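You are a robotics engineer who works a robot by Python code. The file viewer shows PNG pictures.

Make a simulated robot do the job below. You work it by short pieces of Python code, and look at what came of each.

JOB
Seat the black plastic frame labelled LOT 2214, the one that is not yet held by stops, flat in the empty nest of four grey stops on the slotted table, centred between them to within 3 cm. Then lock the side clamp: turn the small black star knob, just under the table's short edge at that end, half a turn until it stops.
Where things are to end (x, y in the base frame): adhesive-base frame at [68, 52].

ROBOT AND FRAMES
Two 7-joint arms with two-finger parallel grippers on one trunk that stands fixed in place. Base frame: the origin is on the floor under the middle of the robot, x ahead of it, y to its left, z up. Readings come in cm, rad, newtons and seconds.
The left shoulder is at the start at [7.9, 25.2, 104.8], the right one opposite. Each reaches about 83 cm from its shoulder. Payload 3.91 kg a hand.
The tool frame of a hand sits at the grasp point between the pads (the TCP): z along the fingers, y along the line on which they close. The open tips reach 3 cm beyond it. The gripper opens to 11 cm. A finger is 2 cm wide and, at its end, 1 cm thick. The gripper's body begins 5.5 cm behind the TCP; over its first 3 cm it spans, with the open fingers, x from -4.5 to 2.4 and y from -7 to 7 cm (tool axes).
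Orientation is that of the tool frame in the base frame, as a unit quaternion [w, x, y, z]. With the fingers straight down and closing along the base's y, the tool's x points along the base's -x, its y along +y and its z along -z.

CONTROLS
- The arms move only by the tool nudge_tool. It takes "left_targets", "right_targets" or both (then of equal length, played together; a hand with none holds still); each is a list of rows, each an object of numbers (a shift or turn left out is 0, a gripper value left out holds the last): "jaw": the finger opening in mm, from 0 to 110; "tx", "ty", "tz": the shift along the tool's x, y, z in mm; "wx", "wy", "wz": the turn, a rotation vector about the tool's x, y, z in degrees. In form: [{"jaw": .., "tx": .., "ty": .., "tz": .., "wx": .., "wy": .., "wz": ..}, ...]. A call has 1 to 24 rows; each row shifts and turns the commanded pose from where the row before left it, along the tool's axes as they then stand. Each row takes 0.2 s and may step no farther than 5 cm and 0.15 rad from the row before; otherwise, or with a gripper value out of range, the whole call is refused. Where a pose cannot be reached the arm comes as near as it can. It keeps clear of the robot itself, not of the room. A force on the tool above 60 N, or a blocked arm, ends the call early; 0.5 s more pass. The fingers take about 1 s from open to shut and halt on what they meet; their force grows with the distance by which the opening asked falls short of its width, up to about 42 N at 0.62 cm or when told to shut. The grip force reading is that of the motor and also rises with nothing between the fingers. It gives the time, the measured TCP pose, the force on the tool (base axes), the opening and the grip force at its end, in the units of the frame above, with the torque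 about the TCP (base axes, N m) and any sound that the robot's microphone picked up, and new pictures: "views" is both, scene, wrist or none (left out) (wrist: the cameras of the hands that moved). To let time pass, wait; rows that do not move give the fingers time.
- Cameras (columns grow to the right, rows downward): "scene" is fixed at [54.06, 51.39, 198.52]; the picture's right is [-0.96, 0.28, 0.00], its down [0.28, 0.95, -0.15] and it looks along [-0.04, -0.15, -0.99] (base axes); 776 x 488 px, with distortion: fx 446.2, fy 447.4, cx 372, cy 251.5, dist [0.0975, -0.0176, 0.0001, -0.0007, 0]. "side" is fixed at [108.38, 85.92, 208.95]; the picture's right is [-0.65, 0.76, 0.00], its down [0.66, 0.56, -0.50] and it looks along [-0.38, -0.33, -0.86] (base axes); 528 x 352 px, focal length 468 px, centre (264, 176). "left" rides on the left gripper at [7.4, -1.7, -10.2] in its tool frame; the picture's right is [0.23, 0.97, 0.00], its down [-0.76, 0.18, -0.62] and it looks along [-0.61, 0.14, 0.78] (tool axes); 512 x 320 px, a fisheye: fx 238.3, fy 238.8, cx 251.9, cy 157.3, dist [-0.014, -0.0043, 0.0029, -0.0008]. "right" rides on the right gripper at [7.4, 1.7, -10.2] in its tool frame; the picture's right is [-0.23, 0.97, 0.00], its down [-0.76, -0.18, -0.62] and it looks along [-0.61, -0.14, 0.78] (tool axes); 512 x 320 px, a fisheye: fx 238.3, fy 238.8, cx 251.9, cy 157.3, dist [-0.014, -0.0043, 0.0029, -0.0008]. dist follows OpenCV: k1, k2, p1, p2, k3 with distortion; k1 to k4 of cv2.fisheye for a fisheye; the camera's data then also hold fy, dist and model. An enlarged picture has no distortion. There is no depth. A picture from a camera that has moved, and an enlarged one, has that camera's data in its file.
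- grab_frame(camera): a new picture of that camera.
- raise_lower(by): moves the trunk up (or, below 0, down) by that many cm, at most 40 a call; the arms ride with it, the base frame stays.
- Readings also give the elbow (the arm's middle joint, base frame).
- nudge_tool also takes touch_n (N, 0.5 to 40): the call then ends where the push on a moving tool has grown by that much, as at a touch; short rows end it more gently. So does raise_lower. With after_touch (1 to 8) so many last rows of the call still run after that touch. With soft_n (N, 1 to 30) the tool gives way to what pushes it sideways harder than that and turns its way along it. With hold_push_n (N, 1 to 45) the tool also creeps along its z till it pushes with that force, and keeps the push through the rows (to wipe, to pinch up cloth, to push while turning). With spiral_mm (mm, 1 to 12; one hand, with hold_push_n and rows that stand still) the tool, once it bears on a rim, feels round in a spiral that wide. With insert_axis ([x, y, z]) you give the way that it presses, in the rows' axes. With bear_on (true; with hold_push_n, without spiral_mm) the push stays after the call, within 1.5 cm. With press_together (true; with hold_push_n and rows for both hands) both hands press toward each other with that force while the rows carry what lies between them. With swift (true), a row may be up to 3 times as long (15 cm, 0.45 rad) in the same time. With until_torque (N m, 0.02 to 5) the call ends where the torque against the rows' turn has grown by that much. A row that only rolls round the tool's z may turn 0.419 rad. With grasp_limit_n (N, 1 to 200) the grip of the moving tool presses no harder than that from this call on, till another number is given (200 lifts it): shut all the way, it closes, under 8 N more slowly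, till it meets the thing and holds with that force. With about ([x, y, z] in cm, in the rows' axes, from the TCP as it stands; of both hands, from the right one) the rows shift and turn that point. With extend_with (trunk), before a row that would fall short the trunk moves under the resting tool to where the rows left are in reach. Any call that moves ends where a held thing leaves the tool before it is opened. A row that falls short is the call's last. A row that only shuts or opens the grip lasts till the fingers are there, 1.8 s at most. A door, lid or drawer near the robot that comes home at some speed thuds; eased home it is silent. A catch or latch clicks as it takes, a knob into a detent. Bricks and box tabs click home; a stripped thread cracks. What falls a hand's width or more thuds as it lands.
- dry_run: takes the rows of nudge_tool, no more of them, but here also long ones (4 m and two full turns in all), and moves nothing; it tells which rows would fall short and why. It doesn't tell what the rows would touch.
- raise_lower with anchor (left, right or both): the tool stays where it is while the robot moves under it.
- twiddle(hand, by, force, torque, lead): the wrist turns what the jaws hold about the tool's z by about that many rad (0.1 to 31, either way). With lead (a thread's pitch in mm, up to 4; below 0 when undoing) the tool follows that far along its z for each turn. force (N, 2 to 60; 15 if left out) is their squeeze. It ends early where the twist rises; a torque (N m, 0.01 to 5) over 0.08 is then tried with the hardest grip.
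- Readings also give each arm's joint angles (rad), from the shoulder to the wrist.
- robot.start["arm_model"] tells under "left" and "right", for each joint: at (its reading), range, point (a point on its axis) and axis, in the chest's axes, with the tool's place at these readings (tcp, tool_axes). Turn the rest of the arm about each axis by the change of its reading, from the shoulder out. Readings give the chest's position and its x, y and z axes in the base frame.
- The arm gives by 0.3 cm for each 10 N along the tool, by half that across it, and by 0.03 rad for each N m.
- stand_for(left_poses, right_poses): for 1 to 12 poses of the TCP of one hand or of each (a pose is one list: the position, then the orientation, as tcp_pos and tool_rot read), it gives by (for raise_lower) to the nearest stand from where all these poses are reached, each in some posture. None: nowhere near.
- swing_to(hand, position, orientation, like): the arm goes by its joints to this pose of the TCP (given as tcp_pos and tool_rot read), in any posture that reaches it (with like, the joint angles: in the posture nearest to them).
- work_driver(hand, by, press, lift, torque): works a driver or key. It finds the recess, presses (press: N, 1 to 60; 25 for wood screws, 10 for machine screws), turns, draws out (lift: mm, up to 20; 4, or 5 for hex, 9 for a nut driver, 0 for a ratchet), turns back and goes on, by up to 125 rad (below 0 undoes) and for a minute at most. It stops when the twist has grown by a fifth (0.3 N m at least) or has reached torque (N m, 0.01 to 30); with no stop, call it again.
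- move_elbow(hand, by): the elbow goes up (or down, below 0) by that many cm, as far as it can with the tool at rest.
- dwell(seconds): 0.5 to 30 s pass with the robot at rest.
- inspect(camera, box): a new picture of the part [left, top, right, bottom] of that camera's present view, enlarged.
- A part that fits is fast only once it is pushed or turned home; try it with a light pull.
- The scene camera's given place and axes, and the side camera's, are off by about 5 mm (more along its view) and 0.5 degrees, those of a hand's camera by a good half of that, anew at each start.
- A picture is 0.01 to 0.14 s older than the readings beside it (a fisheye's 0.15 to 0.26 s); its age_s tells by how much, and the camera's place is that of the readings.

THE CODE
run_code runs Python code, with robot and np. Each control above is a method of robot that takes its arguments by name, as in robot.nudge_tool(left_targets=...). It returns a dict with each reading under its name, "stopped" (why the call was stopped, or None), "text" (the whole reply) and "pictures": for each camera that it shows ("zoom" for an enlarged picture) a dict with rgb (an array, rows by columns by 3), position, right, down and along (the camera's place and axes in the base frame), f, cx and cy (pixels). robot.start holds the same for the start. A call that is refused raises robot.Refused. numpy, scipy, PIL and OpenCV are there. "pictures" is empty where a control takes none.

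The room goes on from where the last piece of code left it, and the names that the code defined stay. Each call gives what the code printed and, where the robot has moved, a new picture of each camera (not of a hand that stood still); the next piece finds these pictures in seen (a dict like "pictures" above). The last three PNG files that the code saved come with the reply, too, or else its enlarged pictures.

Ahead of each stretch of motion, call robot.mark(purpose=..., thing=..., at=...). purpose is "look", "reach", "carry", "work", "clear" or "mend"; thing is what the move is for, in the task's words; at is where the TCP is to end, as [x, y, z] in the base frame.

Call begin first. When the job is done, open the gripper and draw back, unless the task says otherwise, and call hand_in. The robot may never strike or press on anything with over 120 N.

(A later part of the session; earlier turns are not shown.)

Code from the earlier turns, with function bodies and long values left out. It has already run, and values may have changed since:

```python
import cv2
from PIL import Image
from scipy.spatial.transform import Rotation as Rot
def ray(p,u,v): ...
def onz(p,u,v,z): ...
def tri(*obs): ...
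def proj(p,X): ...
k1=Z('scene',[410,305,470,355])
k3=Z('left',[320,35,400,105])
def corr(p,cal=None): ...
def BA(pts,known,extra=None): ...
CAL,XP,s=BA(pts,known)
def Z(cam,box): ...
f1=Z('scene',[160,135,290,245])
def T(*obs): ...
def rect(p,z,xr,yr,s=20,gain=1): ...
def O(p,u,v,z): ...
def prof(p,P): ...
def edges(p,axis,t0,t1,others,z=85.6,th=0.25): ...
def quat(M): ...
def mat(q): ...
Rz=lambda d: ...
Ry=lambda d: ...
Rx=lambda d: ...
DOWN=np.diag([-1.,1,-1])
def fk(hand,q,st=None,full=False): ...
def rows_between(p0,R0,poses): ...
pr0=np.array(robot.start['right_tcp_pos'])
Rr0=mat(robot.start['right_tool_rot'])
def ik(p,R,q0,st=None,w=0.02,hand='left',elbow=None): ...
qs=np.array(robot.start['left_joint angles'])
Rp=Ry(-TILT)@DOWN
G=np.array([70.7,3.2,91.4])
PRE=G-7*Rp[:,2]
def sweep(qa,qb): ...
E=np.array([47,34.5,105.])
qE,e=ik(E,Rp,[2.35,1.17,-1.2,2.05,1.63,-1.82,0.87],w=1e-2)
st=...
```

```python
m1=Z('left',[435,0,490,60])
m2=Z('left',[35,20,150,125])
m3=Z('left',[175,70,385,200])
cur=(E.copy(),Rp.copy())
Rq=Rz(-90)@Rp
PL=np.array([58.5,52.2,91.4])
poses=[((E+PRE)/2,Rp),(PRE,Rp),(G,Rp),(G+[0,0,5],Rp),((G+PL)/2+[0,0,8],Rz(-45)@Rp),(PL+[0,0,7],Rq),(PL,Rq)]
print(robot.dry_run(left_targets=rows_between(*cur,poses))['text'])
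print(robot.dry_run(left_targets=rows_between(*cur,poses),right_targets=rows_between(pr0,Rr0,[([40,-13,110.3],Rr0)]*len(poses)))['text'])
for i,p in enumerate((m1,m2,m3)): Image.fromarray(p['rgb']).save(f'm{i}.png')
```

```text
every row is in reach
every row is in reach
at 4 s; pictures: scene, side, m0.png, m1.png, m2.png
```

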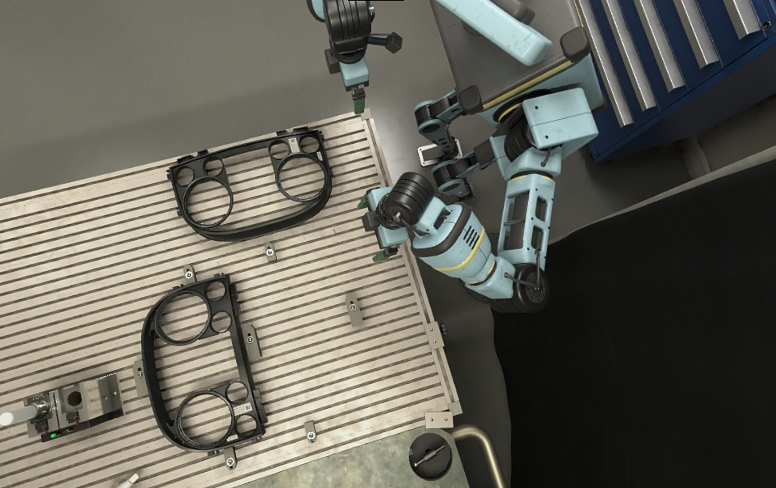

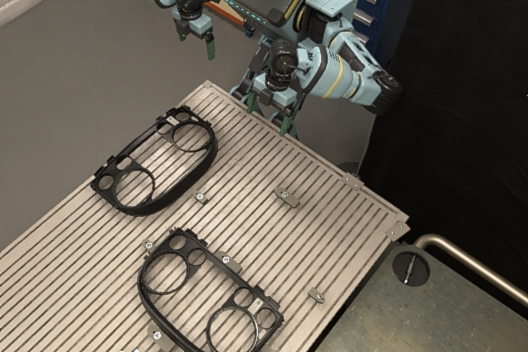

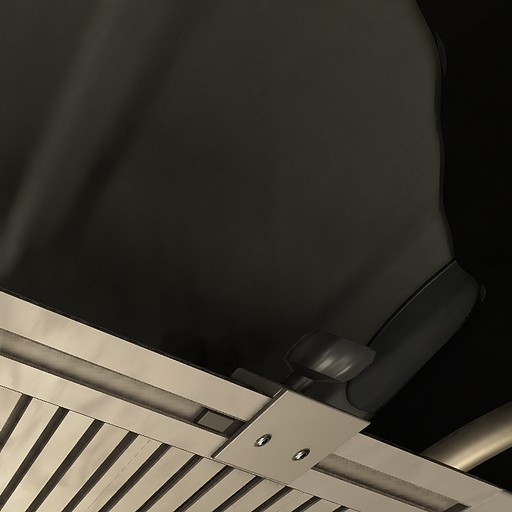

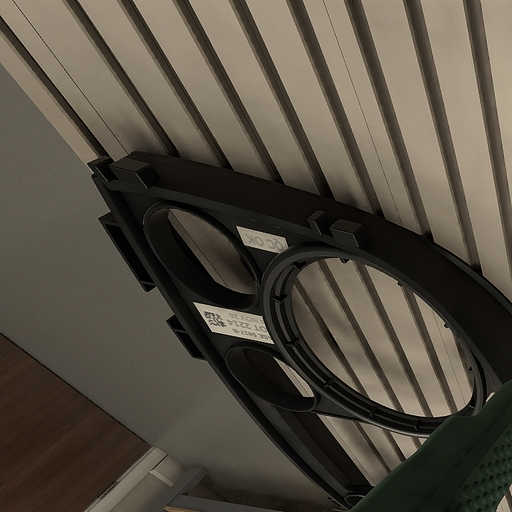

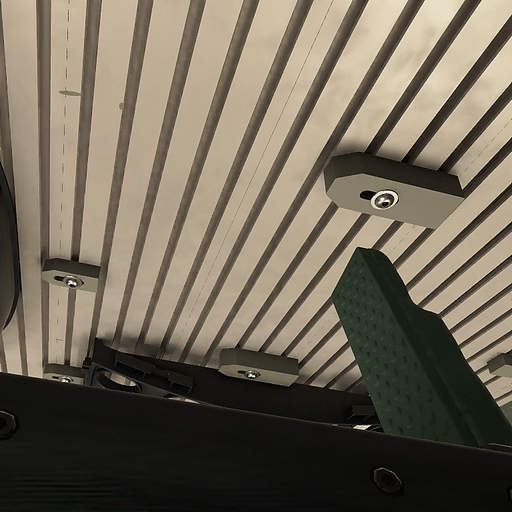

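```python
for n,(p,u,v) in {'qr':(m2,214,321),'qc':(m2,262,240),'sx-':(m3,386,205),'sy-':(m3,73,285),'sx+':(m3,254,378),'pc2':(m1,287,389),'pc3':(m1,371,422)}.items():
    print(n,proj(corr(p),XP[n]),u,v)
from scipy.spatial.transform import Slerp
def ease(n):
    t=np.arange(1,n+1)/n; return 0.5*t+0.5*(3*t*t-2*t**3)
def seg(a,b,n,jaw=None,ctrl=None):
    S=Slerp([0,1],Rot.from_matrix([a[1],b[1]]));out=[]
    for s in np.clip(ease(n),0,1):
        pa,pb=np.array(a[0],float),np.array(b[0],float)
        p=pa+(pb-pa)*s if ctrl is None else (1-s)**2*pa+2*s*(1-s)*np.array(ctrl)+s*s*pb
        out.append((p,S(s).as_matrix(),None if jaw is None else jaw[0]+(jaw[1]-jaw[0])*s))
    return out
def show(st):
    print('stopped',st['stopped'],'t',st['clock'])
    for k in ('left_tcp_pos','left_tool_rot','left_contact_force','left_torque','left_finger_gap','left_grasp_force','left_joint angles','left_elbow','chest position'): print(' ',k,st[k])
def go(poses,right=None,**kw):
    global cur,st
    args=dict(left_targets=rows_between(*cur,poses))
    if right is not None: args['right_targets']=right
    st=robot.nudge_tool(**args,**kw)
    cur=(np.array(poses[-1][0],float),poses[-1][1])
    show(st); return st
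robot.mark(purpose='reach',thing='black plastic frame LOT 2214',at=[float(v) for v in G])
n=11
rr=seg((pr0,Rr0),([41,-9,110.27],Rr0),6);rr+= [rr[-1]]*(n-6)
go(seg(cur,(PRE,Rp),n,jaw=(110,50),ctrl=[62,12,104]),right=rows_between(pr0,Rr0,rr));print(PRE,quat(Rp))
```

```text
qr [[210.78 316.84]] 214 321
qc [[260.73 237.62]] 262 240
sx- [[383.03 197.05]] 386 205
sy- [[ 71.67 280.35]] 73 285
sx+ [[251.6  372.75]] 254 378
pc2 [[283.09 382.98]] 287 389
pc3 [[365.69 417.02]] 371 422
stopped None t 7.1
  left_tcp_pos [68.47, 3.28, 98.0]
  left_tool_rot [0.164, -0.002, 0.986, 0.0]
  left_contact_force [-0.6, -0.3, 0.1]
  left_torque [-0.02, -0.02, 0.02]
  left_finger_gap 4.97
  left_grasp_force 0.1
  left_joint angles [2.25, 0.07, -1.351, 0.956, 1.265, -1.599, 0.859]
  left_elbow [41.24, 24.63, 108.34]
  chest position [6.3, -0.1, 105.76]
[68.42  3.2  98.02] [np.float64(0.16504760586067765), np.float64(0.0), np.float64(0.9862856015372313), np.float64(0.0)]
at 7 s; pictures: scene, right, left, side
```

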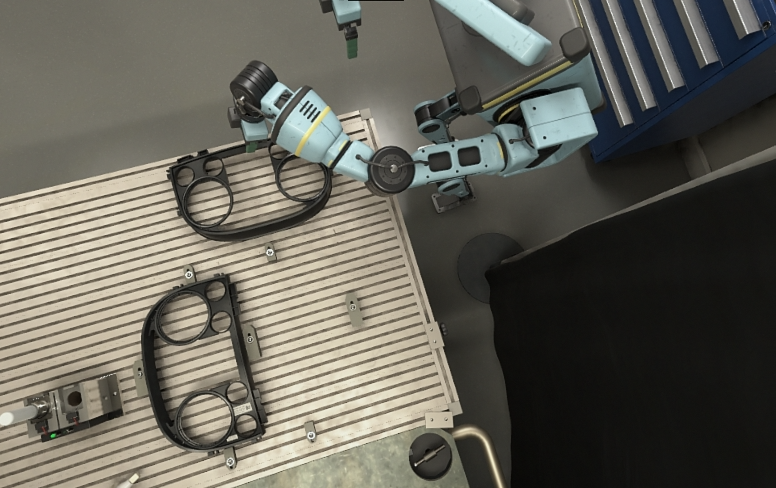

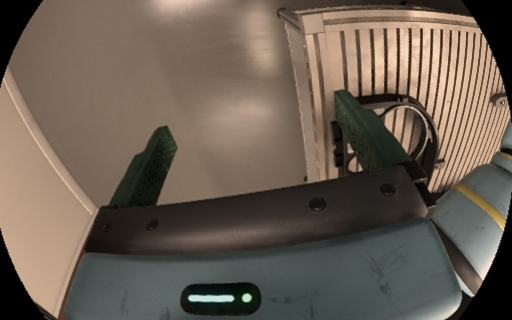

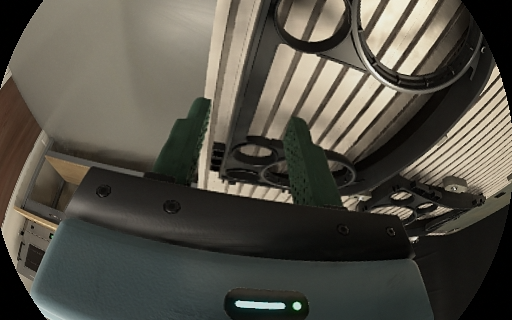

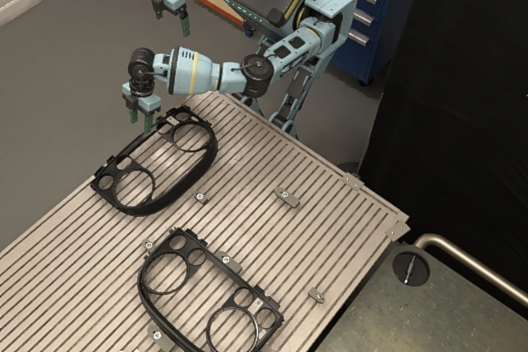

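```python
w1=Z('left',[170,0,340,180])
def overlay(p,lines,name,gain=1.6,scale=2):
    im=(255*(p['rgb']/255.)**(1/gain)).astype(np.uint8)
    im=cv2.resize(im,None,fx=scale,fy=scale,interpolation=cv2.INTER_CUBIC)
    cols=[(255,0,0),(0,255,0),(0,160,255),(255,255,0),(255,0,255),(0,255,255)]
    for i,L in enumerate(lines):
        L=np.atleast_2d(np.array(L,float))
        P=np.linspace(L[0],L[1],12) if len(L)==2 else L
        for u,v in proj(corr(p),P): cv2.circle(im,(int(round((u+.5)*scale)),int(round((v+.5)*scale))),2,cols[i%6],-1)
    Image.fromarray(im).save(name)
overlay(w1,[[(66,2.3,91.3),(77,2.3,91.3)],[(65.6,3.95,90.5),(77,3.95,90.5)],[(66,2.83,87),(77,2.83,87)],[(62,-1.02,85.6),(84,-1.02,85.6)]],'o.png')
print(corr(w1)['position'])
w2=Z('side',[100,80,190,160])
w3=Z('scene',[205,100,300,170])
Image.fromarray(w2['rgb']).save('w2.png');Image.fromarray(w3['rgb']).save('w3.png')
```

```text
[ 58.03   1.64 105.41]
at 7 s; pictures: o.png, w2.png, w3.png
```

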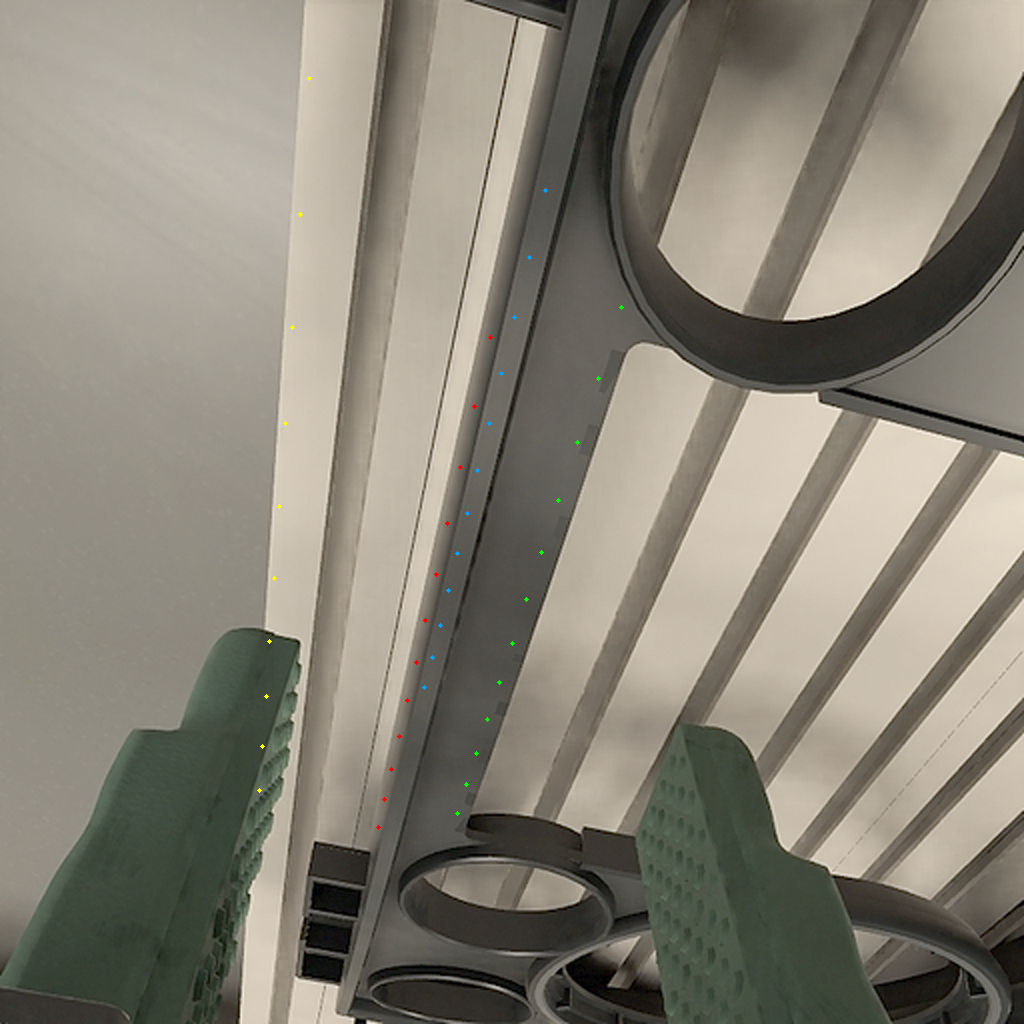

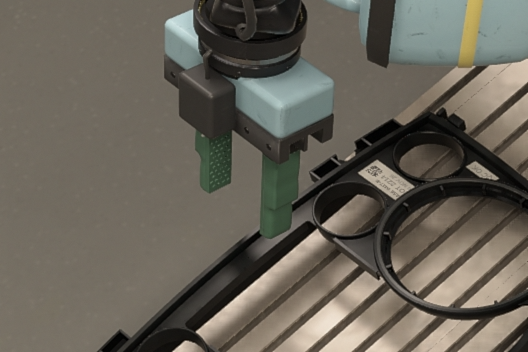

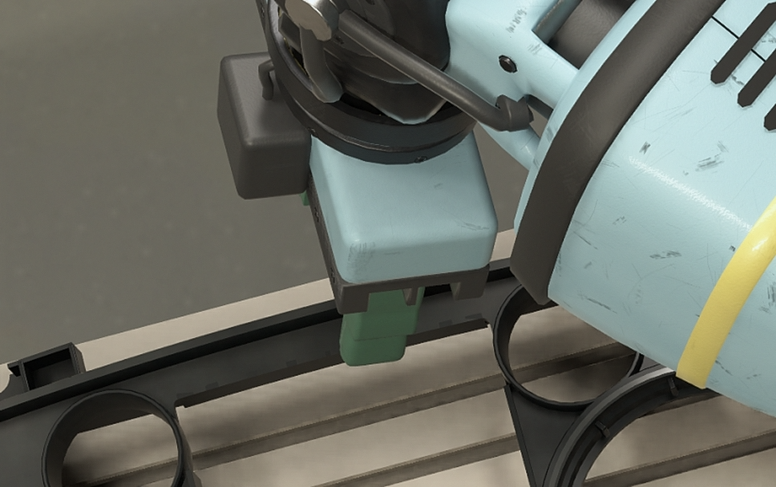

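```python
G=np.array([70.7,3.27,91.45])
robot.mark(purpose='reach',thing='black plastic frame LOT 2214',at=[float(v) for v in G])
ps=seg(cur,(G,Rp),5,jaw=(50,36))+[(G,Rp,0)]
go(ps)
w4=Z('left',[150,20,380,220])
```

```text
stopped None t 9.0
  left_tcp_pos [70.76, 3.26, 91.49]
  left_tool_rot [0.164, -0.001, 0.986, 0.0]
  left_contact_force [0.3, 0.3, -0.1]
  left_torque [0.0, -0.01, -0.03]
  left_finger_gap 1.86
  left_grasp_force 42.4
  left_joint angles [2.159, 0.028, -1.403, 0.84, 1.227, -1.471, 0.803]
  left_elbow [41.57, 22.9, 105.85]
  chest position [6.21, 0.0, 105.92]
at 9 s; pictures: scene, left, side, 131_zoom.png
```

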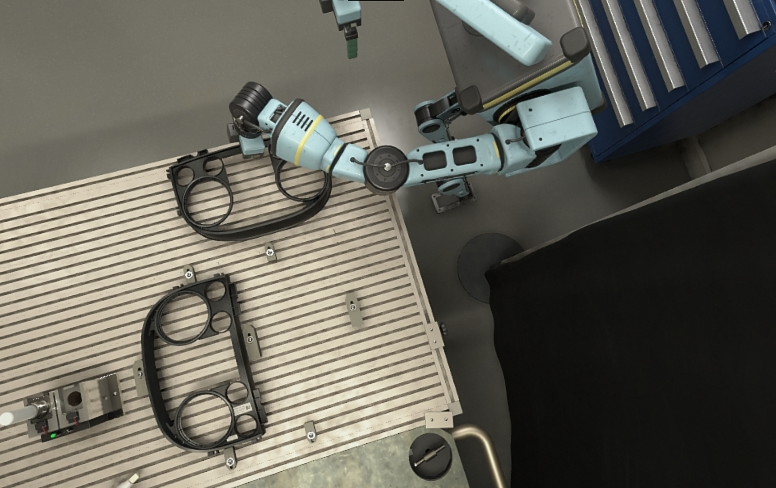

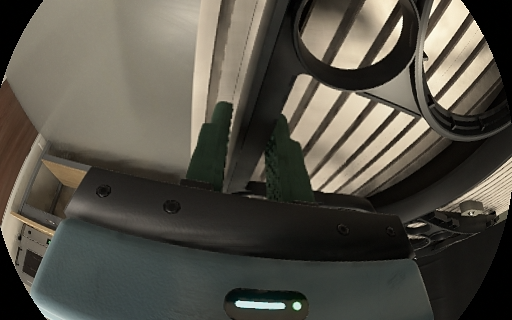

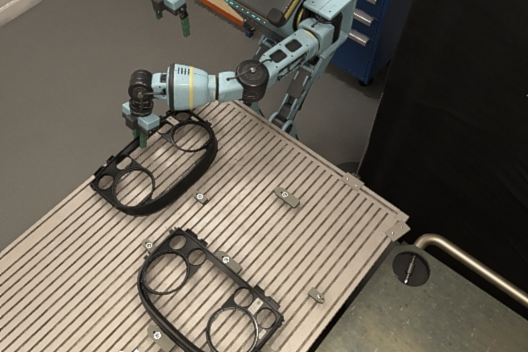

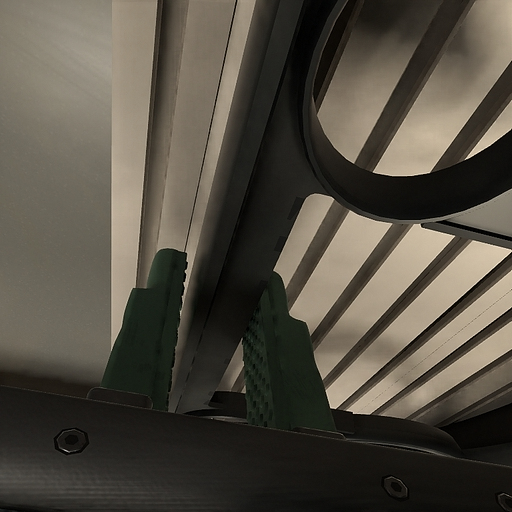

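```python
f1b=Z('scene',[160,135,290,245]);f4b=Z('side',[85,150,190,220])
wG=seen['left'];wG['cam']='left'
wG2=Z('left',[380,40,480,200])
stG=st
robot.mark(purpose='carry',thing='black plastic frame LOT 2214',at=[58.6,52.1,91.45])
go(seg(cur,(G+[-0.7,0.3,7],Rp),5))
f1c=Z('scene',[160,135,290,245]);f4c=Z('side',[85,150,190,220]);wL2=Z('left',[380,40,480,200])
def blend(a,b):
    ga=a['rgb'].mean(2);gb=b['rgb'].mean(2)
    return (255*(np.stack([ga,gb,gb],2)/255)**0.6).astype(np.uint8)
Image.fromarray(blend(f1,f1b)).save('b1.png');Image.fromarray(blend(wG2,wL2)).save('b2.png')
```

```text
stopped None t 10.5
  left_tcp_pos [69.98, 3.6, 98.33]
  left_tool_rot [0.167, -0.001, 0.986, 0.001]
  left_contact_force [-0.3, -0.4, -1.5]
  left_torque [-0.26, 0.06, 0.05]
  left_finger_gap 1.86
  left_grasp_force 42.5
  left_joint angles [2.257, 0.024, -1.34, 0.831, 1.251, -1.581, 0.78]
  left_elbow [41.19, 23.15, 108.93]
  chest position [6.22, 0.0, 105.92]
at 10 s; pictures: scene, left, side, b1.png, b2.png
```

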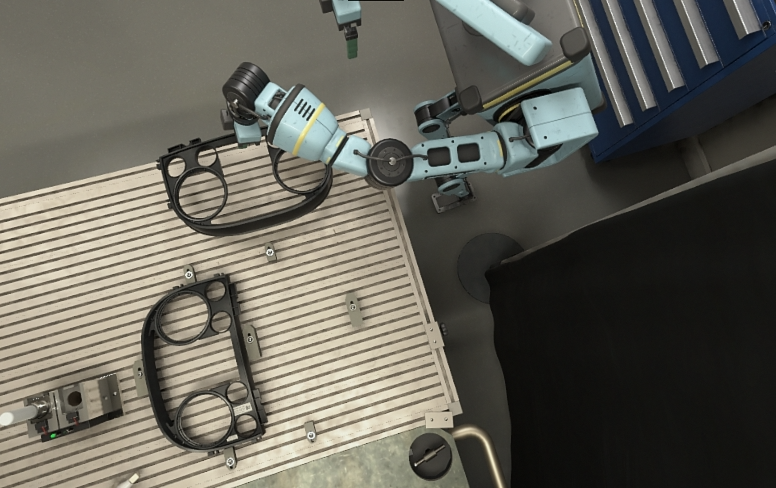

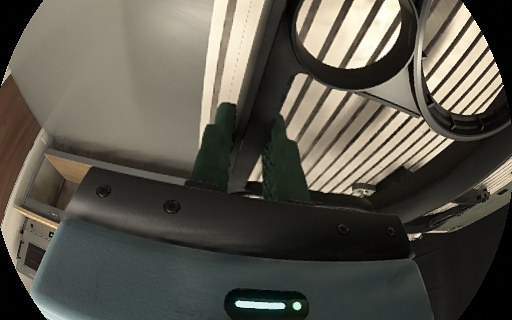

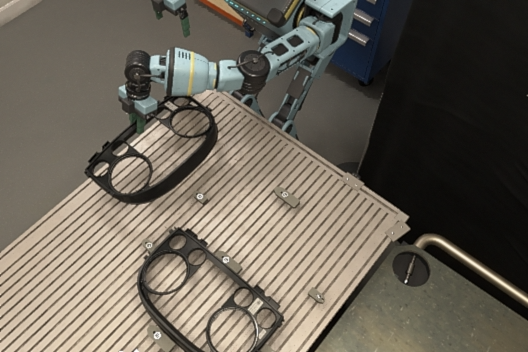

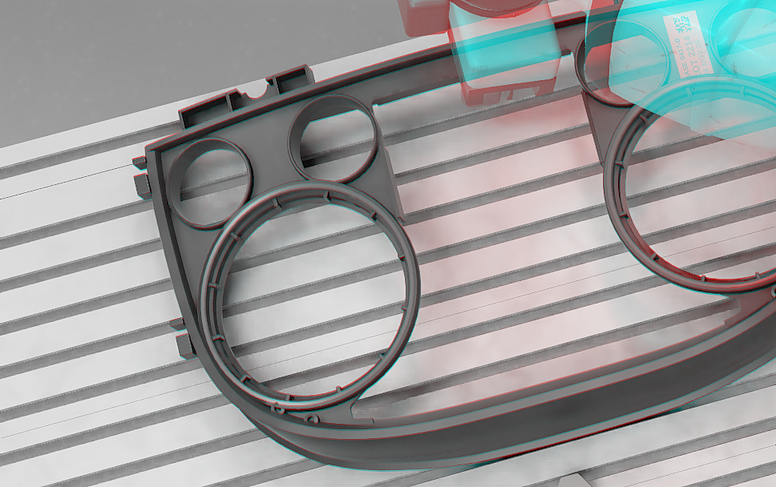

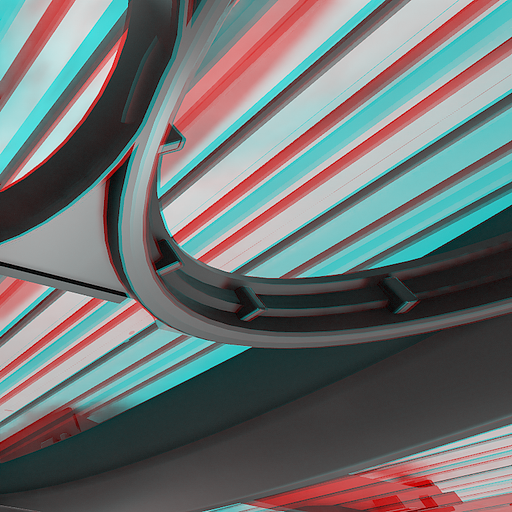

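```python
PL=np.array([58.53,52.13,91.45])
outl=np.array([(52,2.3),(51.6,14),(53,18),(56,21.8),(60,23.8),(65,24.7),(71.4,24.9),(77.8,24.7),(82.8,23.8),(86.8,21.8),(89.8,18),(91.2,14),(91.2,2.3),(88,0.8),(54.5,0.8)])
outl=np.c_[outl,np.full(len(outl),85.6)]-G
n=18;ps=[];pa=cur[0].copy()
for s in ease(n):
    p=pa+(PL+[0,0,6.3]-pa)*s;p[2]+=1.5*np.sin(np.pi*s);p[0]-=2*np.sin(np.pi*s)
    ps.append((p,Rz(-90*s)@Rp))
ps+=[(PL+[0,0,4.6],Rq),(PL+[0,0,3.3],Rq)]
for p,R in ps:
    W=p+outl@(R@Rp.T).T;m=W[:,1]>29
    print(p,'bottom',round(W[0,2],1),'max x',round(W[m,0].max(),1) if m.any() else None)
dr=robot.dry_run(left_targets=rows_between(*cur,ps))['text'];print(dr)
if dr.startswith('every'):
    robot.mark(purpose='carry',thing='black plastic frame LOT 2214',at=[float(v) for v in PL])
    go(ps)
    h1=Z('scene',[225,235,400,450]);h2=Z('side',[170,150,370,325]);h3=Z('left',[130,40,330,220])
```

```text
[69.43  5.14 98.58] bottom 92.7 max x None
[68.71  7.1  98.74] bottom 92.9 max x 65.5
[67.88  9.42 98.92] bottom 93.1 max x 78.9
[66.96 12.03 99.11] bottom 93.3 max x 79.6
[65.99 14.89 99.29] bottom 93.4 max x 84.6
[65.   17.96 99.45] bottom 93.6 max x 85.0
[64.03 21.17 99.56] bottom 93.7 max x 85.3
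[63.11 24.49 99.61] bottom 93.8 max x 85.4
[62.27 27.85 99.6 ] bottom 93.7 max x 86.8
[61.52 31.21 99.52] bottom 93.7 max x 86.0
[60.87 34.53 99.37] bottom 93.5 max x 85.2
[60.32 37.74 99.16] bottom 93.3 max x 84.1
[59.87 40.81 98.92] bottom 93.1 max x 83.4
[59.49 43.67 98.65] bottom 92.8 max x 82.5
[59.17 46.28 98.39] bottom 92.5 max x 81.6
[58.91 48.6  98.14] bottom 92.3 max x 81.0
[58.7  50.56 97.92] bottom 92.1 max x 80.5
[58.53 52.13 97.75] bottom 91.9 max x 80.2
[58.53 52.13 96.05] bottom 90.2 max x 80.2
[58.53 52.13 94.75] bottom 88.9 max x 80.2
every row is in reach
stopped None t 14.9
  left_tcp_pos [58.28, 52.02, 94.66]
  left_tool_rot [0.114, 0.696, 0.699, -0.115]
  left_contact_force [0.0, 1.2, -1.9]
  left_torque [-0.02, 0.24, 0.0]
  left_finger_gap 1.86
  left_grasp_force 42.1
  left_joint angles [2.131, 0.96, -1.178, 0.846, 1.646, -1.876, -1.62]
  left_elbow [29.32, 50.87, 105.3]
  chest position [6.25, -0.0, 105.57]
at 15 s; pictures: scene, left, side, 143_zoom.png, 144_zoom.png, 145_zoom.png
```

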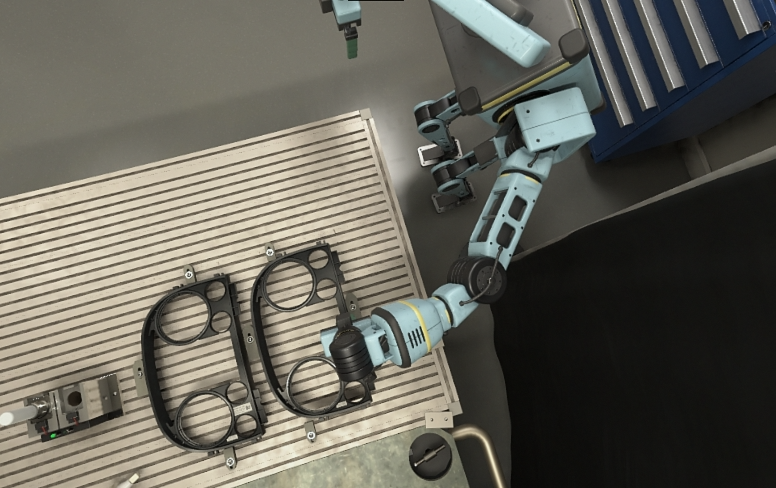

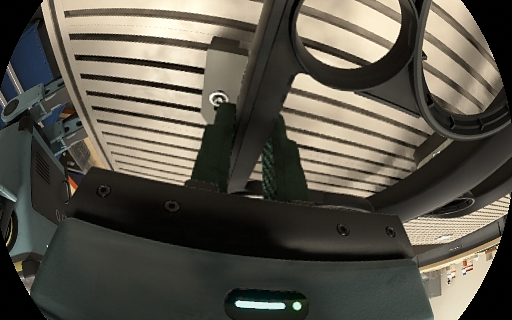

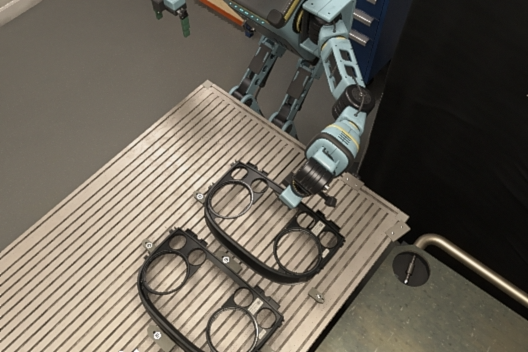

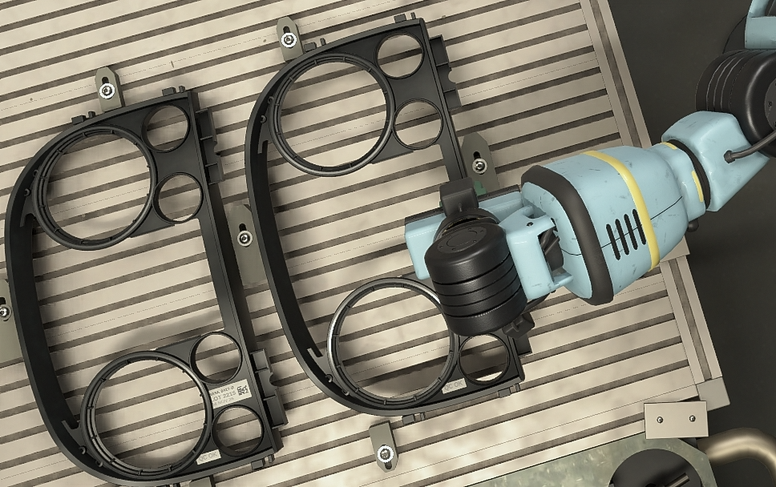

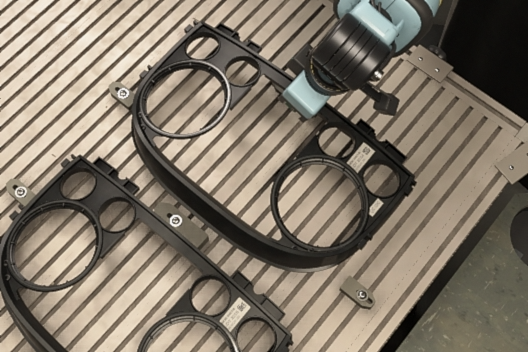

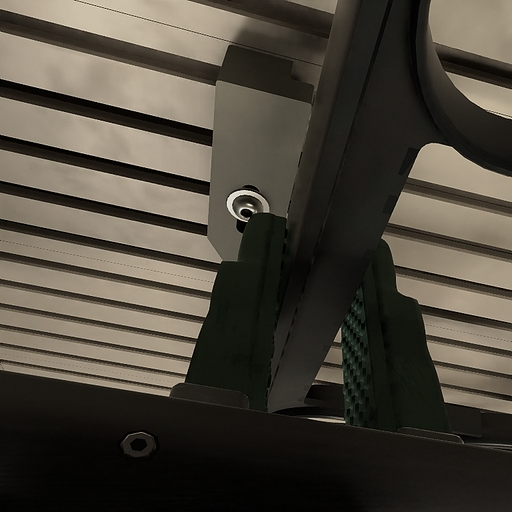

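```python
h4=Z('scene',[245,230,370,305]);h5=Z('scene',[280,370,400,450]);h6=Z('side',[190,150,275,215])
print('stop corner by wrist',O(h3,217,80,87.82),'screw',O(h3,246,212,88.19))
print(Rot.from_matrix(mat(st['left_tool_rot'])@(Rz(-90)@mat(stG['left_tool_rot'])).T).as_rotvec(degrees=True))
```

```text
stop corner by wrist [54.5  53.26 87.82] screw [55.87 48.71 88.19]
[0.24 0.1  0.11]
at 15 s; pictures: 147_zoom.png, 148_zoom.png, 149_zoom.png
```

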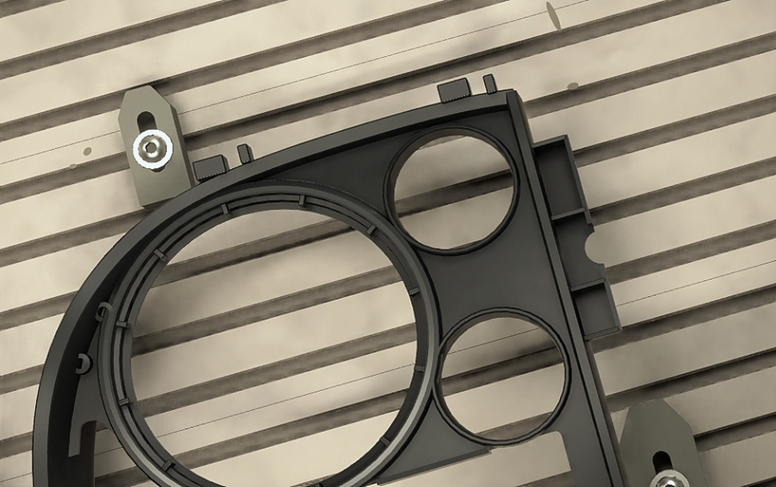

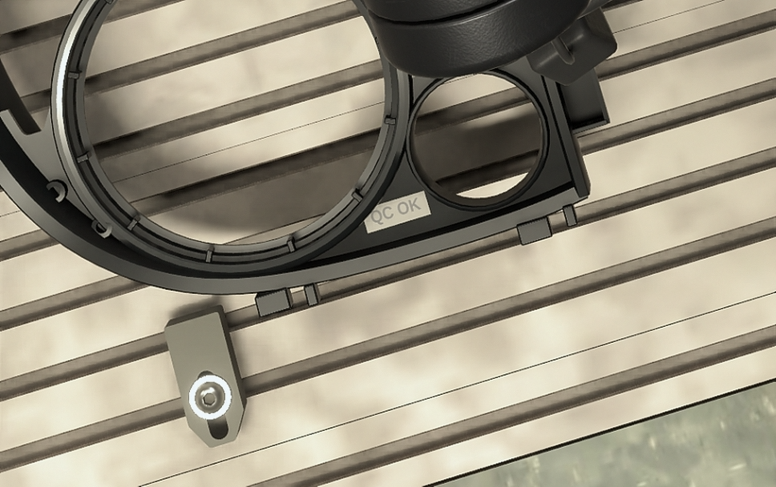

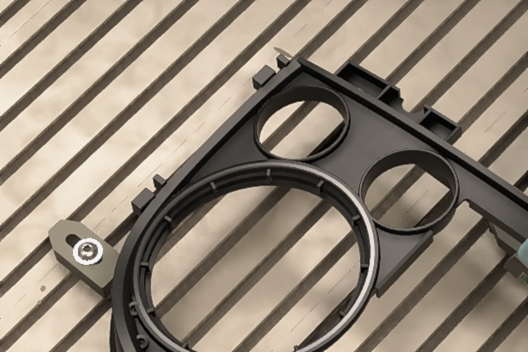

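```python
print('corner -y',T((h4,513,89),(h6,299,57)),O(h4,513,89,91.72),'want',np.array([83.48-25.74,32.4]))
print('corner +y',T((h5,580,200),(h2,417,178)),O(h5,580,200,91.72),'want',np.array([83.68-25.74,70.62]))
print('clips',T((h4,437,84),(h6,252,79)),T((h4,194,162),(h6,132,203)),'want',[86.21-25.74,31.48],[96.04-25.74,31.78])
h7=Z('scene',[215,300,300,380]);h8=Z('side',[195,235,270,290])
ys=np.arange(50.8,52,.1)
print(edges(h7,'x',74,84,ys,z=88.8,th=1));print(edges(h8,'x',74,84,ys,z=88.8,th=.7))
print(edges(h4,'x',55,61,np.arange(44,44.8,.1),z=94.4,th=.7))
```

```text
corner -y (array([57.55, 32.1 , 91.62]), [0.02, 0.02]) [57.55 32.1  91.72] want [57.74 32.4 ]
corner +y (array([57.64, 70.52, 92.15]), [0.23, 0.23]) [57.78 70.4  91.72] want [57.94 70.62]
clips (array([60.31, 31.13, 91.75]), [0.03, 0.03]) (array([70.09, 31.51, 91.79]), [0.04, 0.04]) want [60.47, 31.48] [70.30000000000001, 31.78]
[(76.98, -1.1), (78.14, -7.4), (79.8, 6.9), (80.3, -1.6), (80.4, 11.6), (82.94, -11.3)]
[(76.2, -16.5), (76.82, 4.5), (77.36, -9.1), (79.34, 7.8), (79.84, 11.8), (80.62, -5.6), (82.86, -5.2), (83.26, -10.6), (83.5, 9.0)]
[(57.24, -12.5), (57.5, 9.9), (57.82, -13.6), (57.94, 11.5), (58.42, -3.6), (58.94, 4.6)]
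at 15 s; pictures: 150_zoom.png, 151_zoom.png
```

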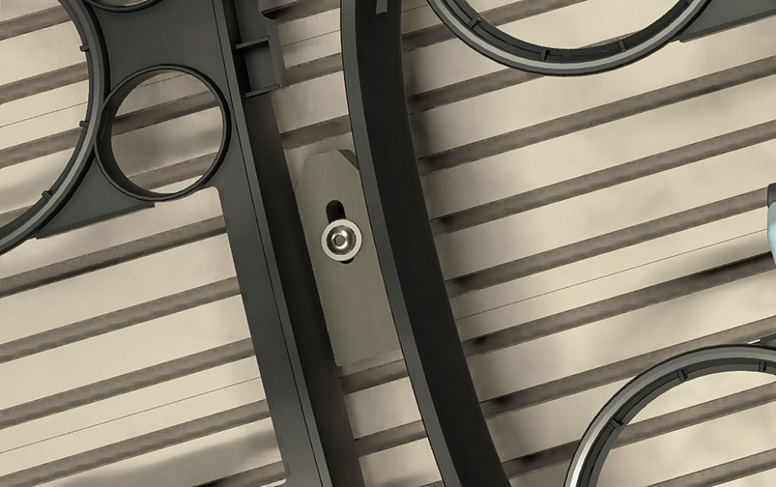

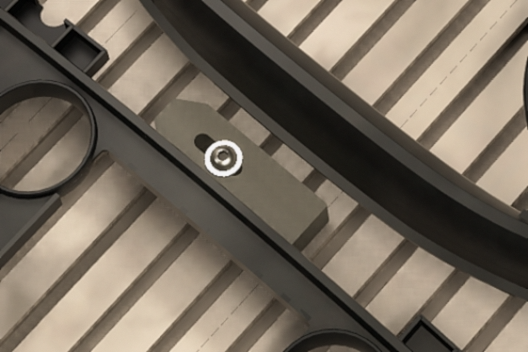

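```python
want=np.array([58.48,52.27])
robot.mark(purpose='carry',thing='black plastic frame LOT 2214',at=[58.48,52.27,91.45])
go([(cur[0]+[0.17,0.22,-0.65],Rq)])
err=want-np.array(st['left_tcp_pos'][:2]);print('err',err)
if np.abs(err).max()<0.35:
    b=cur[0]+np.r_[err*0.7,0]
    ps=[(np.r_[b[:2],z],Rq) for z in np.linspace(b[2]-0.3,91.15,10)]
    go(ps,touch_n=5);print(st['text'])
```

```text
stopped None t 15.6
  left_tcp_pos [58.57, 52.41, 94.12]
  left_tool_rot [0.114, 0.696, 0.699, -0.115]
  left_contact_force [-0.2, 0.0, -1.5]
  left_torque [0.05, 0.25, -0.03]
  left_finger_gap 1.86
  left_grasp_force 42.3
  left_joint angles [2.122, 0.953, -1.178, 0.829, 1.641, -1.868, -1.635]
  left_elbow [29.46, 50.68, 104.78]
  chest position [6.25, 0.01, 105.58]
err [-0.09 -0.14]
stopped stopped in row 10 (left hand): the force on the tool changed by as much as was asked; the commanded pose now lies on the row's line, as far along as the tool got t 18.4
  left_tcp_pos [58.53, 52.33, 91.38]
  left_tool_rot [0.119, 0.697, 0.698, -0.117]
  left_contact_force [0.7, -0.4, 1.5]
  left_torque [-0.06, 0.23, 0.01]
  left_finger_gap 1.86
  left_grasp_force 42.0
  left_joint angles [2.058, 0.972, -1.187, 0.857, 1.665, -1.805, -1.646]
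  left_elbow [29.11, 51.19, 103.98]
  chest position [6.31, 0.09, 105.94]
clock: 18.4
left_tcp_pos: [58.53, 52.33, 91.38]
left_tool_rot: [0.119, 0.697, 0.698, -0.117]
left_contact_force: [0.7, -0.4, 1.5]
left_torque: [-0.06, 0.23, 0.01]
left_finger_gap: 1.86
left_grasp_force: 42.0
left_joint angles: [2.058, 0.972, -1.187, 0.857, 1.665, -1.805, -1.646]
left_elbow: [29.11, 51.19, 103.98]
right_tcp_pos: [40.89, -9.05, 110.19]
right_tool_rot: [-0.001, 0.0, 1.0, 0.0]
right_contact_force: [0.3, 0.3, -0.5]
right_torque: [-0.02, -0.02, 0.0]
right_finger_gap: 11.01
right_grasp_force: 0.0
right_joint angles: [2.594, 0.466, -1.335, 1.812, -1.058, 1.871, -1.667]
right_elbow: [35.61, -37.5, 118.63]
left joints allow a turn about the tool's z of: [1.222, -4.538]
trunk travel left (down, up): [-31.0, 20.4]
chest position: [6.31, 0.09, 105.94]
chest axes: [[0.8379, 0.0, -0.5458], [0.0, 1.0, 0.0], [0.5458, 0.0, 0.8379]]
stopped in row 10 (left hand): the force on the tool changed by as much as was asked; the commanded pose now lies on the row's line, as far along as the tool got
at 18 s; pictures: scene, left, side
```

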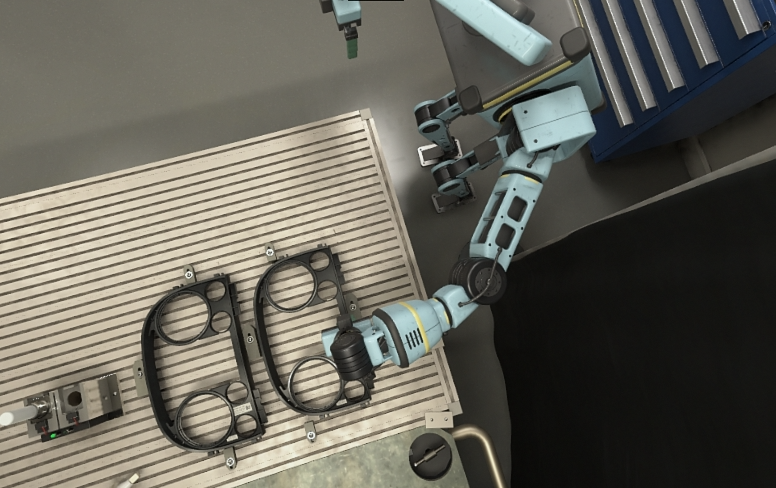

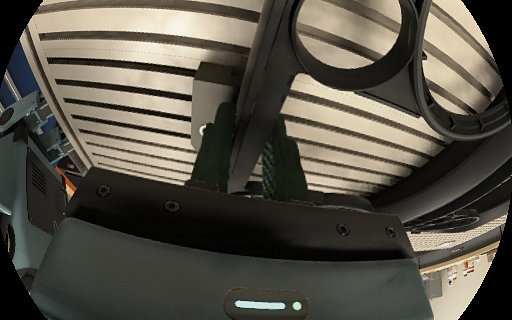

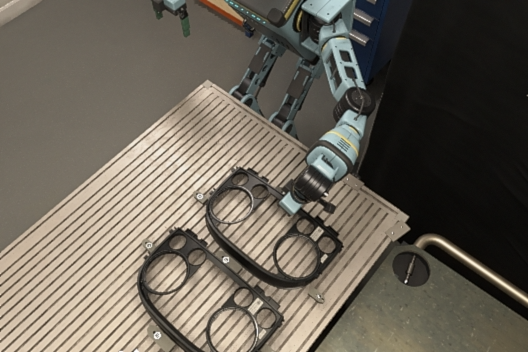

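```python
j1=Z('scene',[245,230,370,305]);j2=Z('side',[190,155,360,310])
# knob model overlay
def knobpts(c,r,x0,x1):
    a=np.linspace(0,2*np.pi,40)
    return [np.c_[np.full(40,x),c[0]+r*np.cos(a),c[1]+r*np.sin(a)] for x in (x0,x1)]
print(O(k1,415,167,83.8),O(k1,437,306,83.8),O(k1,469,277,83.8),O(k1,384,180,83.8))
print(O(k3,147,208,83.8),O(k3,271,220,83.8))
print(T((k1,408,168),(k3,149,200)),T((k1,445,305),(k3,271,225)))
Rk0=np.array([[0,0,1.],[0,1,0],[-1,0,0]])  # z->+x, x->down
for roll in range(-180,180,45):
  for el in ([22,55,112],):
    Rk=Rx(roll)@Rk0
    q,e=ik(np.array([33.4,60.05,83.8]),Rk,[2.4,1.1,-2,1.8,0.5,1.0,0],st=st,w=1e-3,elbow=np.array(el))
    q2,e2=ik(np.array([33.4,60.05,83.8]),Rk,[2.4,1.1,-2,1.8,-1.5,-1.5,0],st=st,w=1e-3,elbow=np.array(el))
    print(roll,q,round(e,2),fk('left',q,st,True)[2][3],'|',q2,round(e2,2),fk('left',q2,st,True)[2][3])
```

```text
[35.24 58.32 83.8 ] [35.76 61.86 83.8 ] [34.74 61.39 83.8 ] [36.11 58.42 83.8 ]
[35.82 58.12 83.8 ] [35.25 62.06 83.8 ]
(array([35.51, 58.23, 83.63]), [0.14, 0.14]) (array([35.47, 61.94, 84.03]), [0.13, 0.13])
-180 [ 2.08  2.14 -2.25  1.94  1.12  0.7  -3.  ] 0.04 [ -8.17  54.53 104.11] | [-0.35  2.15 -0.89  1.94 -1.19 -1.86  0.1 ] 0.0 [ 22.15  54.39 113.14]
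-135 [ 2.61  2.45 -2.3   1.94  0.12  0.39 -3.  ] 0.02 [-12.81  48.23  92.29] | [-0.35  2.15 -0.89  1.94 -1.19 -1.86 -0.69] 0.0 [ 22.15  54.4  113.13]
-90 [-0.35  2.15 -0.89  1.94  1.95  1.86  1.67] 0.0 [ 22.15  54.4  113.13] | [-0.35  2.15 -0.89  1.94 -1.19 -1.86 -1.47] 0.0 [ 22.15  54.4  113.13]
-45 [-0.35  2.15 -0.89  1.94  1.95  1.86  0.88] 0.0 [ 22.15  54.4  113.13] | [-0.35  2.15 -0.89  1.94 -1.19 -1.86 -2.26] 0.0 [ 22.15  54.4  113.13]
0 [-0.35  2.15 -0.89  1.94  1.95  1.86  0.1 ] 0.0 [ 22.15  54.39 113.14] | [ 1.18  1.93 -1.78  2.   -1.57 -1.17  3.  ] 2.07 [  2.42  57.49 111.83]
45 [-0.35  2.15 -0.89  1.94  1.95  1.86 -0.69] 0.0 [ 22.15  54.39 113.15] | [-0.35  2.15 -0.89  1.94 -1.19 -1.86  2.45] 0.0 [ 22.15  54.39 113.14]
90 [-0.35  2.15 -0.89  1.94  1.95  1.86 -1.47] 0.0 [ 22.15  54.39 113.15] | [-0.35  2.15 -0.89  1.94 -1.19 -1.86  1.67] 0.0 [ 22.15  54.39 113.15]
135 [-0.35  2.15 -0.89  1.94  1.95  1.86 -2.26] 0.0 [ 22.15  54.39 113.15] | [-0.35  2.15 -0.89  1.94 -1.19 -1.86  0.88] 0.0 [ 22.15  54.39 113.14]
at 18 s; pictures: 155_zoom.png, 156_zoom.png
```

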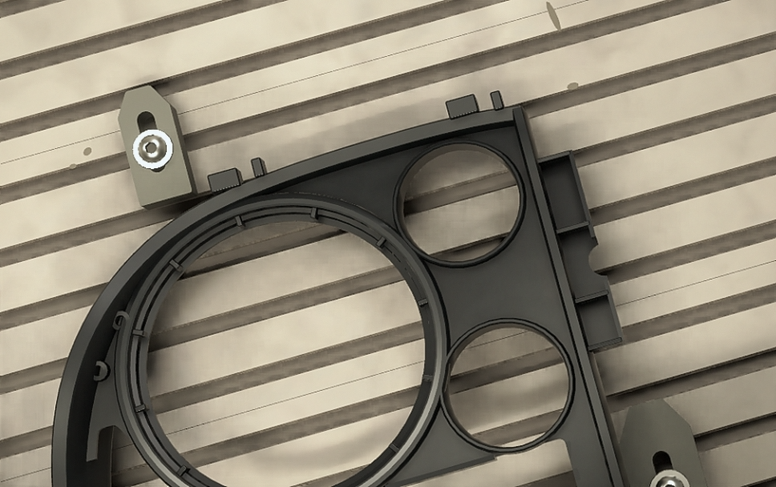

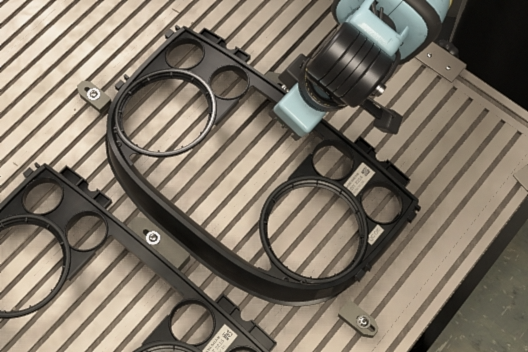

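```python
print('corner',T((j1,519,106),(j2,181,28)), 'qr',O(j2,365,166,89.78),'want',85.15-25.74,63.67)
UP=np.array([58.5,54.6,99.5])
qU,e=ik(UP,Rq,st['left_joint angles'],st=st);print(qU,e)
def curt(P):  # distance in plan from curtain
    a=np.array([-4,45.]);b=np.array([16,128.]);t=np.clip((P[:2]-a)@(b-a)/((b-a)@(b-a)),0,1);return np.linalg.norm(P[:2]-a-t*(b-a))
def rep(qa,qb,verbose=False):
    out=[fk('left',qa+(qb-qa)*t,st,True) for t in np.linspace(0,1,21)]
    a,b=out[0][0],out[-1][0];u=(b-a)/np.linalg.norm(b-a)
    dev=max(np.linalg.norm((o[0]-a)-u*np.clip((o[0]-a)@u,0,np.linalg.norm(b-a))) for o in out)
    L=sum(np.linalg.norm(out[i+1][0]-out[i][0]) for i in range(20))
    A_=sum(Rot.from_matrix(out[i][1].T@out[i+1][1]).magnitude() for i in range(20))
    if verbose:
        for o in out[::2]: print(o[0],o[1][:,2],'el',o[2][3],'wr',o[2][5])
    return 'minz %.1f dev %.1f len %.1f turn %.2f curt %.1f'%(min(o[0][2] for o in out),dev,L,A_,min(min(curt(o[2][3]),curt(o[2][5])) for o in out))
for zz in (84,92):
 for name,q0,el in (('up-',[0,2,-1.2,1.94,-1.3,-1.6,1.5],[16,56,116]),('up+',[0,2,-1.2,1.94,1.8,1.6,1.5],[16,56,116]),('dn+',[.7,.2,1.5,1.94,1.6,-1.5,1.5],[12,32,72]),('dn-',[.7,.2,1.5,1.94,-1.6,1.5,1.5],[12,32,72])):
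  for roll in (0,90,180,270):
    q,e=ik(np.array([30,60.05,zz]),Rx(roll)@Rk0,q0,st=st,w=1e-3,elbow=np.array(el))
    if e<.05 and q[6]>-0.2: print(zz,name,roll,q,fk('left',q,st,True)[2][3],rep(qU,q))
```

```text
corner (array([57.72, 31.98, 87.75]), [0.13, 0.13]) qr [58.72 63.01 89.78] want 59.41000000000001 63.67
[ 2.28  0.87 -1.23  0.58  1.58 -1.97 -1.77] 3.540633626868055e-05
84 up- 90 [-0.01  2.02 -1.13  1.96 -1.38 -1.75  1.59] [ 15.76  56.38 114.29] minz 80.4 dev 23.8 len 79.2 turn 5.36 curt 9.5
84 up- 180 [-0.01  2.02 -1.13  1.96 -1.38 -1.75  0.02] [ 15.76  56.39 114.28] minz 80.4 dev 23.7 len 79.2 turn 4.59 curt 9.5
84 up+ 0 [-0.01  2.02 -1.13  1.96  1.76  1.75  0.02] [ 15.76  56.39 114.28] minz 69.4 dev 25.7 len 66.7 turn 2.37 curt 9.5
84 up+ 270 [-0.01  2.02 -1.13  1.96  1.76  1.75  1.59] [ 15.76  56.39 114.27] minz 69.4 dev 25.7 len 66.7 turn 3.62 curt 9.5
84 dn+ 90 [-0.41  0.49  0.95  1.96  2.67 -0.51  3.  ] [-14.51  43.1   87.73] minz 76.6 dev 30.0 len 75.2 turn 5.42 curt 1.4
84 dn+ 180 [ 0.7   0.1   1.56  1.96  1.46 -1.61  2.06] [11.96 31.51 72.26] minz 84.0 dev 22.7 len 71.8 turn 4.10 curt 11.1
84 dn+ 270 [ 0.7   0.1   1.56  1.96  1.46 -1.61  0.49] [11.96 31.52 72.26] minz 84.0 dev 22.7 len 71.8 turn 3.00 curt 11.1
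84 dn- 0 [ 0.7   0.1   1.56  1.96 -1.68  1.61  2.06] [11.96 31.52 72.26] minz 84.0 dev 23.4 len 97.5 turn 4.51 curt 11.1
84 dn- 90 [ 0.7   0.1   1.56  1.96 -1.68  1.61  0.49] [11.96 31.52 72.26] minz 84.0 dev 23.4 len 97.5 turn 4.19 curt 11.1
84 dn- 270 [-0.4   0.49  0.95  1.96 -0.47  0.51  3.  ] [-14.51  43.08  87.71] minz 68.0 dev 30.8 len 78.6 turn 3.97 curt 1.4
92 up- 90 [ 0.13  2.25 -1.3   2.1  -1.37 -1.78  1.71] [ 16.76  52.91 121.48] minz 82.7 dev 25.1 len 84.2 turn 5.51 curt 8.2
92 up- 180 [ 0.13  2.25 -1.3   2.1  -1.37 -1.78  0.14] [ 16.76  52.91 121.47] minz 82.7 dev 25.1 len 84.2 turn 4.72 curt 8.2
92 up+ 0 [ 0.13  2.25 -1.3   2.1   1.77  1.78  0.14] [ 16.76  52.91 121.47] minz 72.9 dev 27.5 len 68.6 turn 2.43 curt 8.2
92 up+ 270 [ 0.13  2.25 -1.3   2.1   1.77  1.78  1.71] [ 16.76  52.92 121.46] minz 72.9 dev 27.5 len 68.5 turn 3.68 curt 8.2
92 dn+ 180 [ 0.7   0.22  1.53  2.1   1.46 -1.61  2.32] [12.01 35.51 73.29] minz 92.0 dev 21.0 len 66.9 turn 4.13 curt 11.1
92 dn+ 270 [ 0.7   0.22  1.53  2.1   1.46 -1.61  0.75] [12.01 35.51 73.29] minz 92.0 dev 21.0 len 66.9 turn 2.96 curt 11.1
92 dn- 0 [ 0.7   0.22  1.52  2.1  -1.68  1.61  2.32] [12.01 35.52 73.3 ] minz 92.0 dev 23.5 len 96.6 turn 4.75 curt 11.1
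92 dn- 90 [ 0.7   0.22  1.52  2.1  -1.68  1.61  0.75] [12.01 35.52 73.3 ] minz 92.0 dev 23.5 len 96.6 turn 4.41 curt 11.1
92 dn- 270 [-0.64  0.58  1.13  2.1  -0.24  0.39  3.  ] [-16.28  45.87  94.66] minz 67.1 dev 31.9 len 85.2 turn 4.05 curt 1.7
at 18 s; pictures: none, as the robot has not moved
```

```python
j3=Z('side',[280,210,365,275]);j4=Z('scene',[280,370,400,450]);j5=Z('side',[190,150,275,215])
W=np.array([(57.74,32.4,88.57),(57.94,70.62,88.5),(59.41,63.67,89.76),(60.47,31.48,88.96),(70.3,31.78,88.98)])
overlay(j3,[W],'o1.png');overlay(j4,[W],'o2.png',scale=1);overlay(j5,[W],'o3.png')
```

```text
at 18 s; pictures: o1.png, o2.png, o3.png
```

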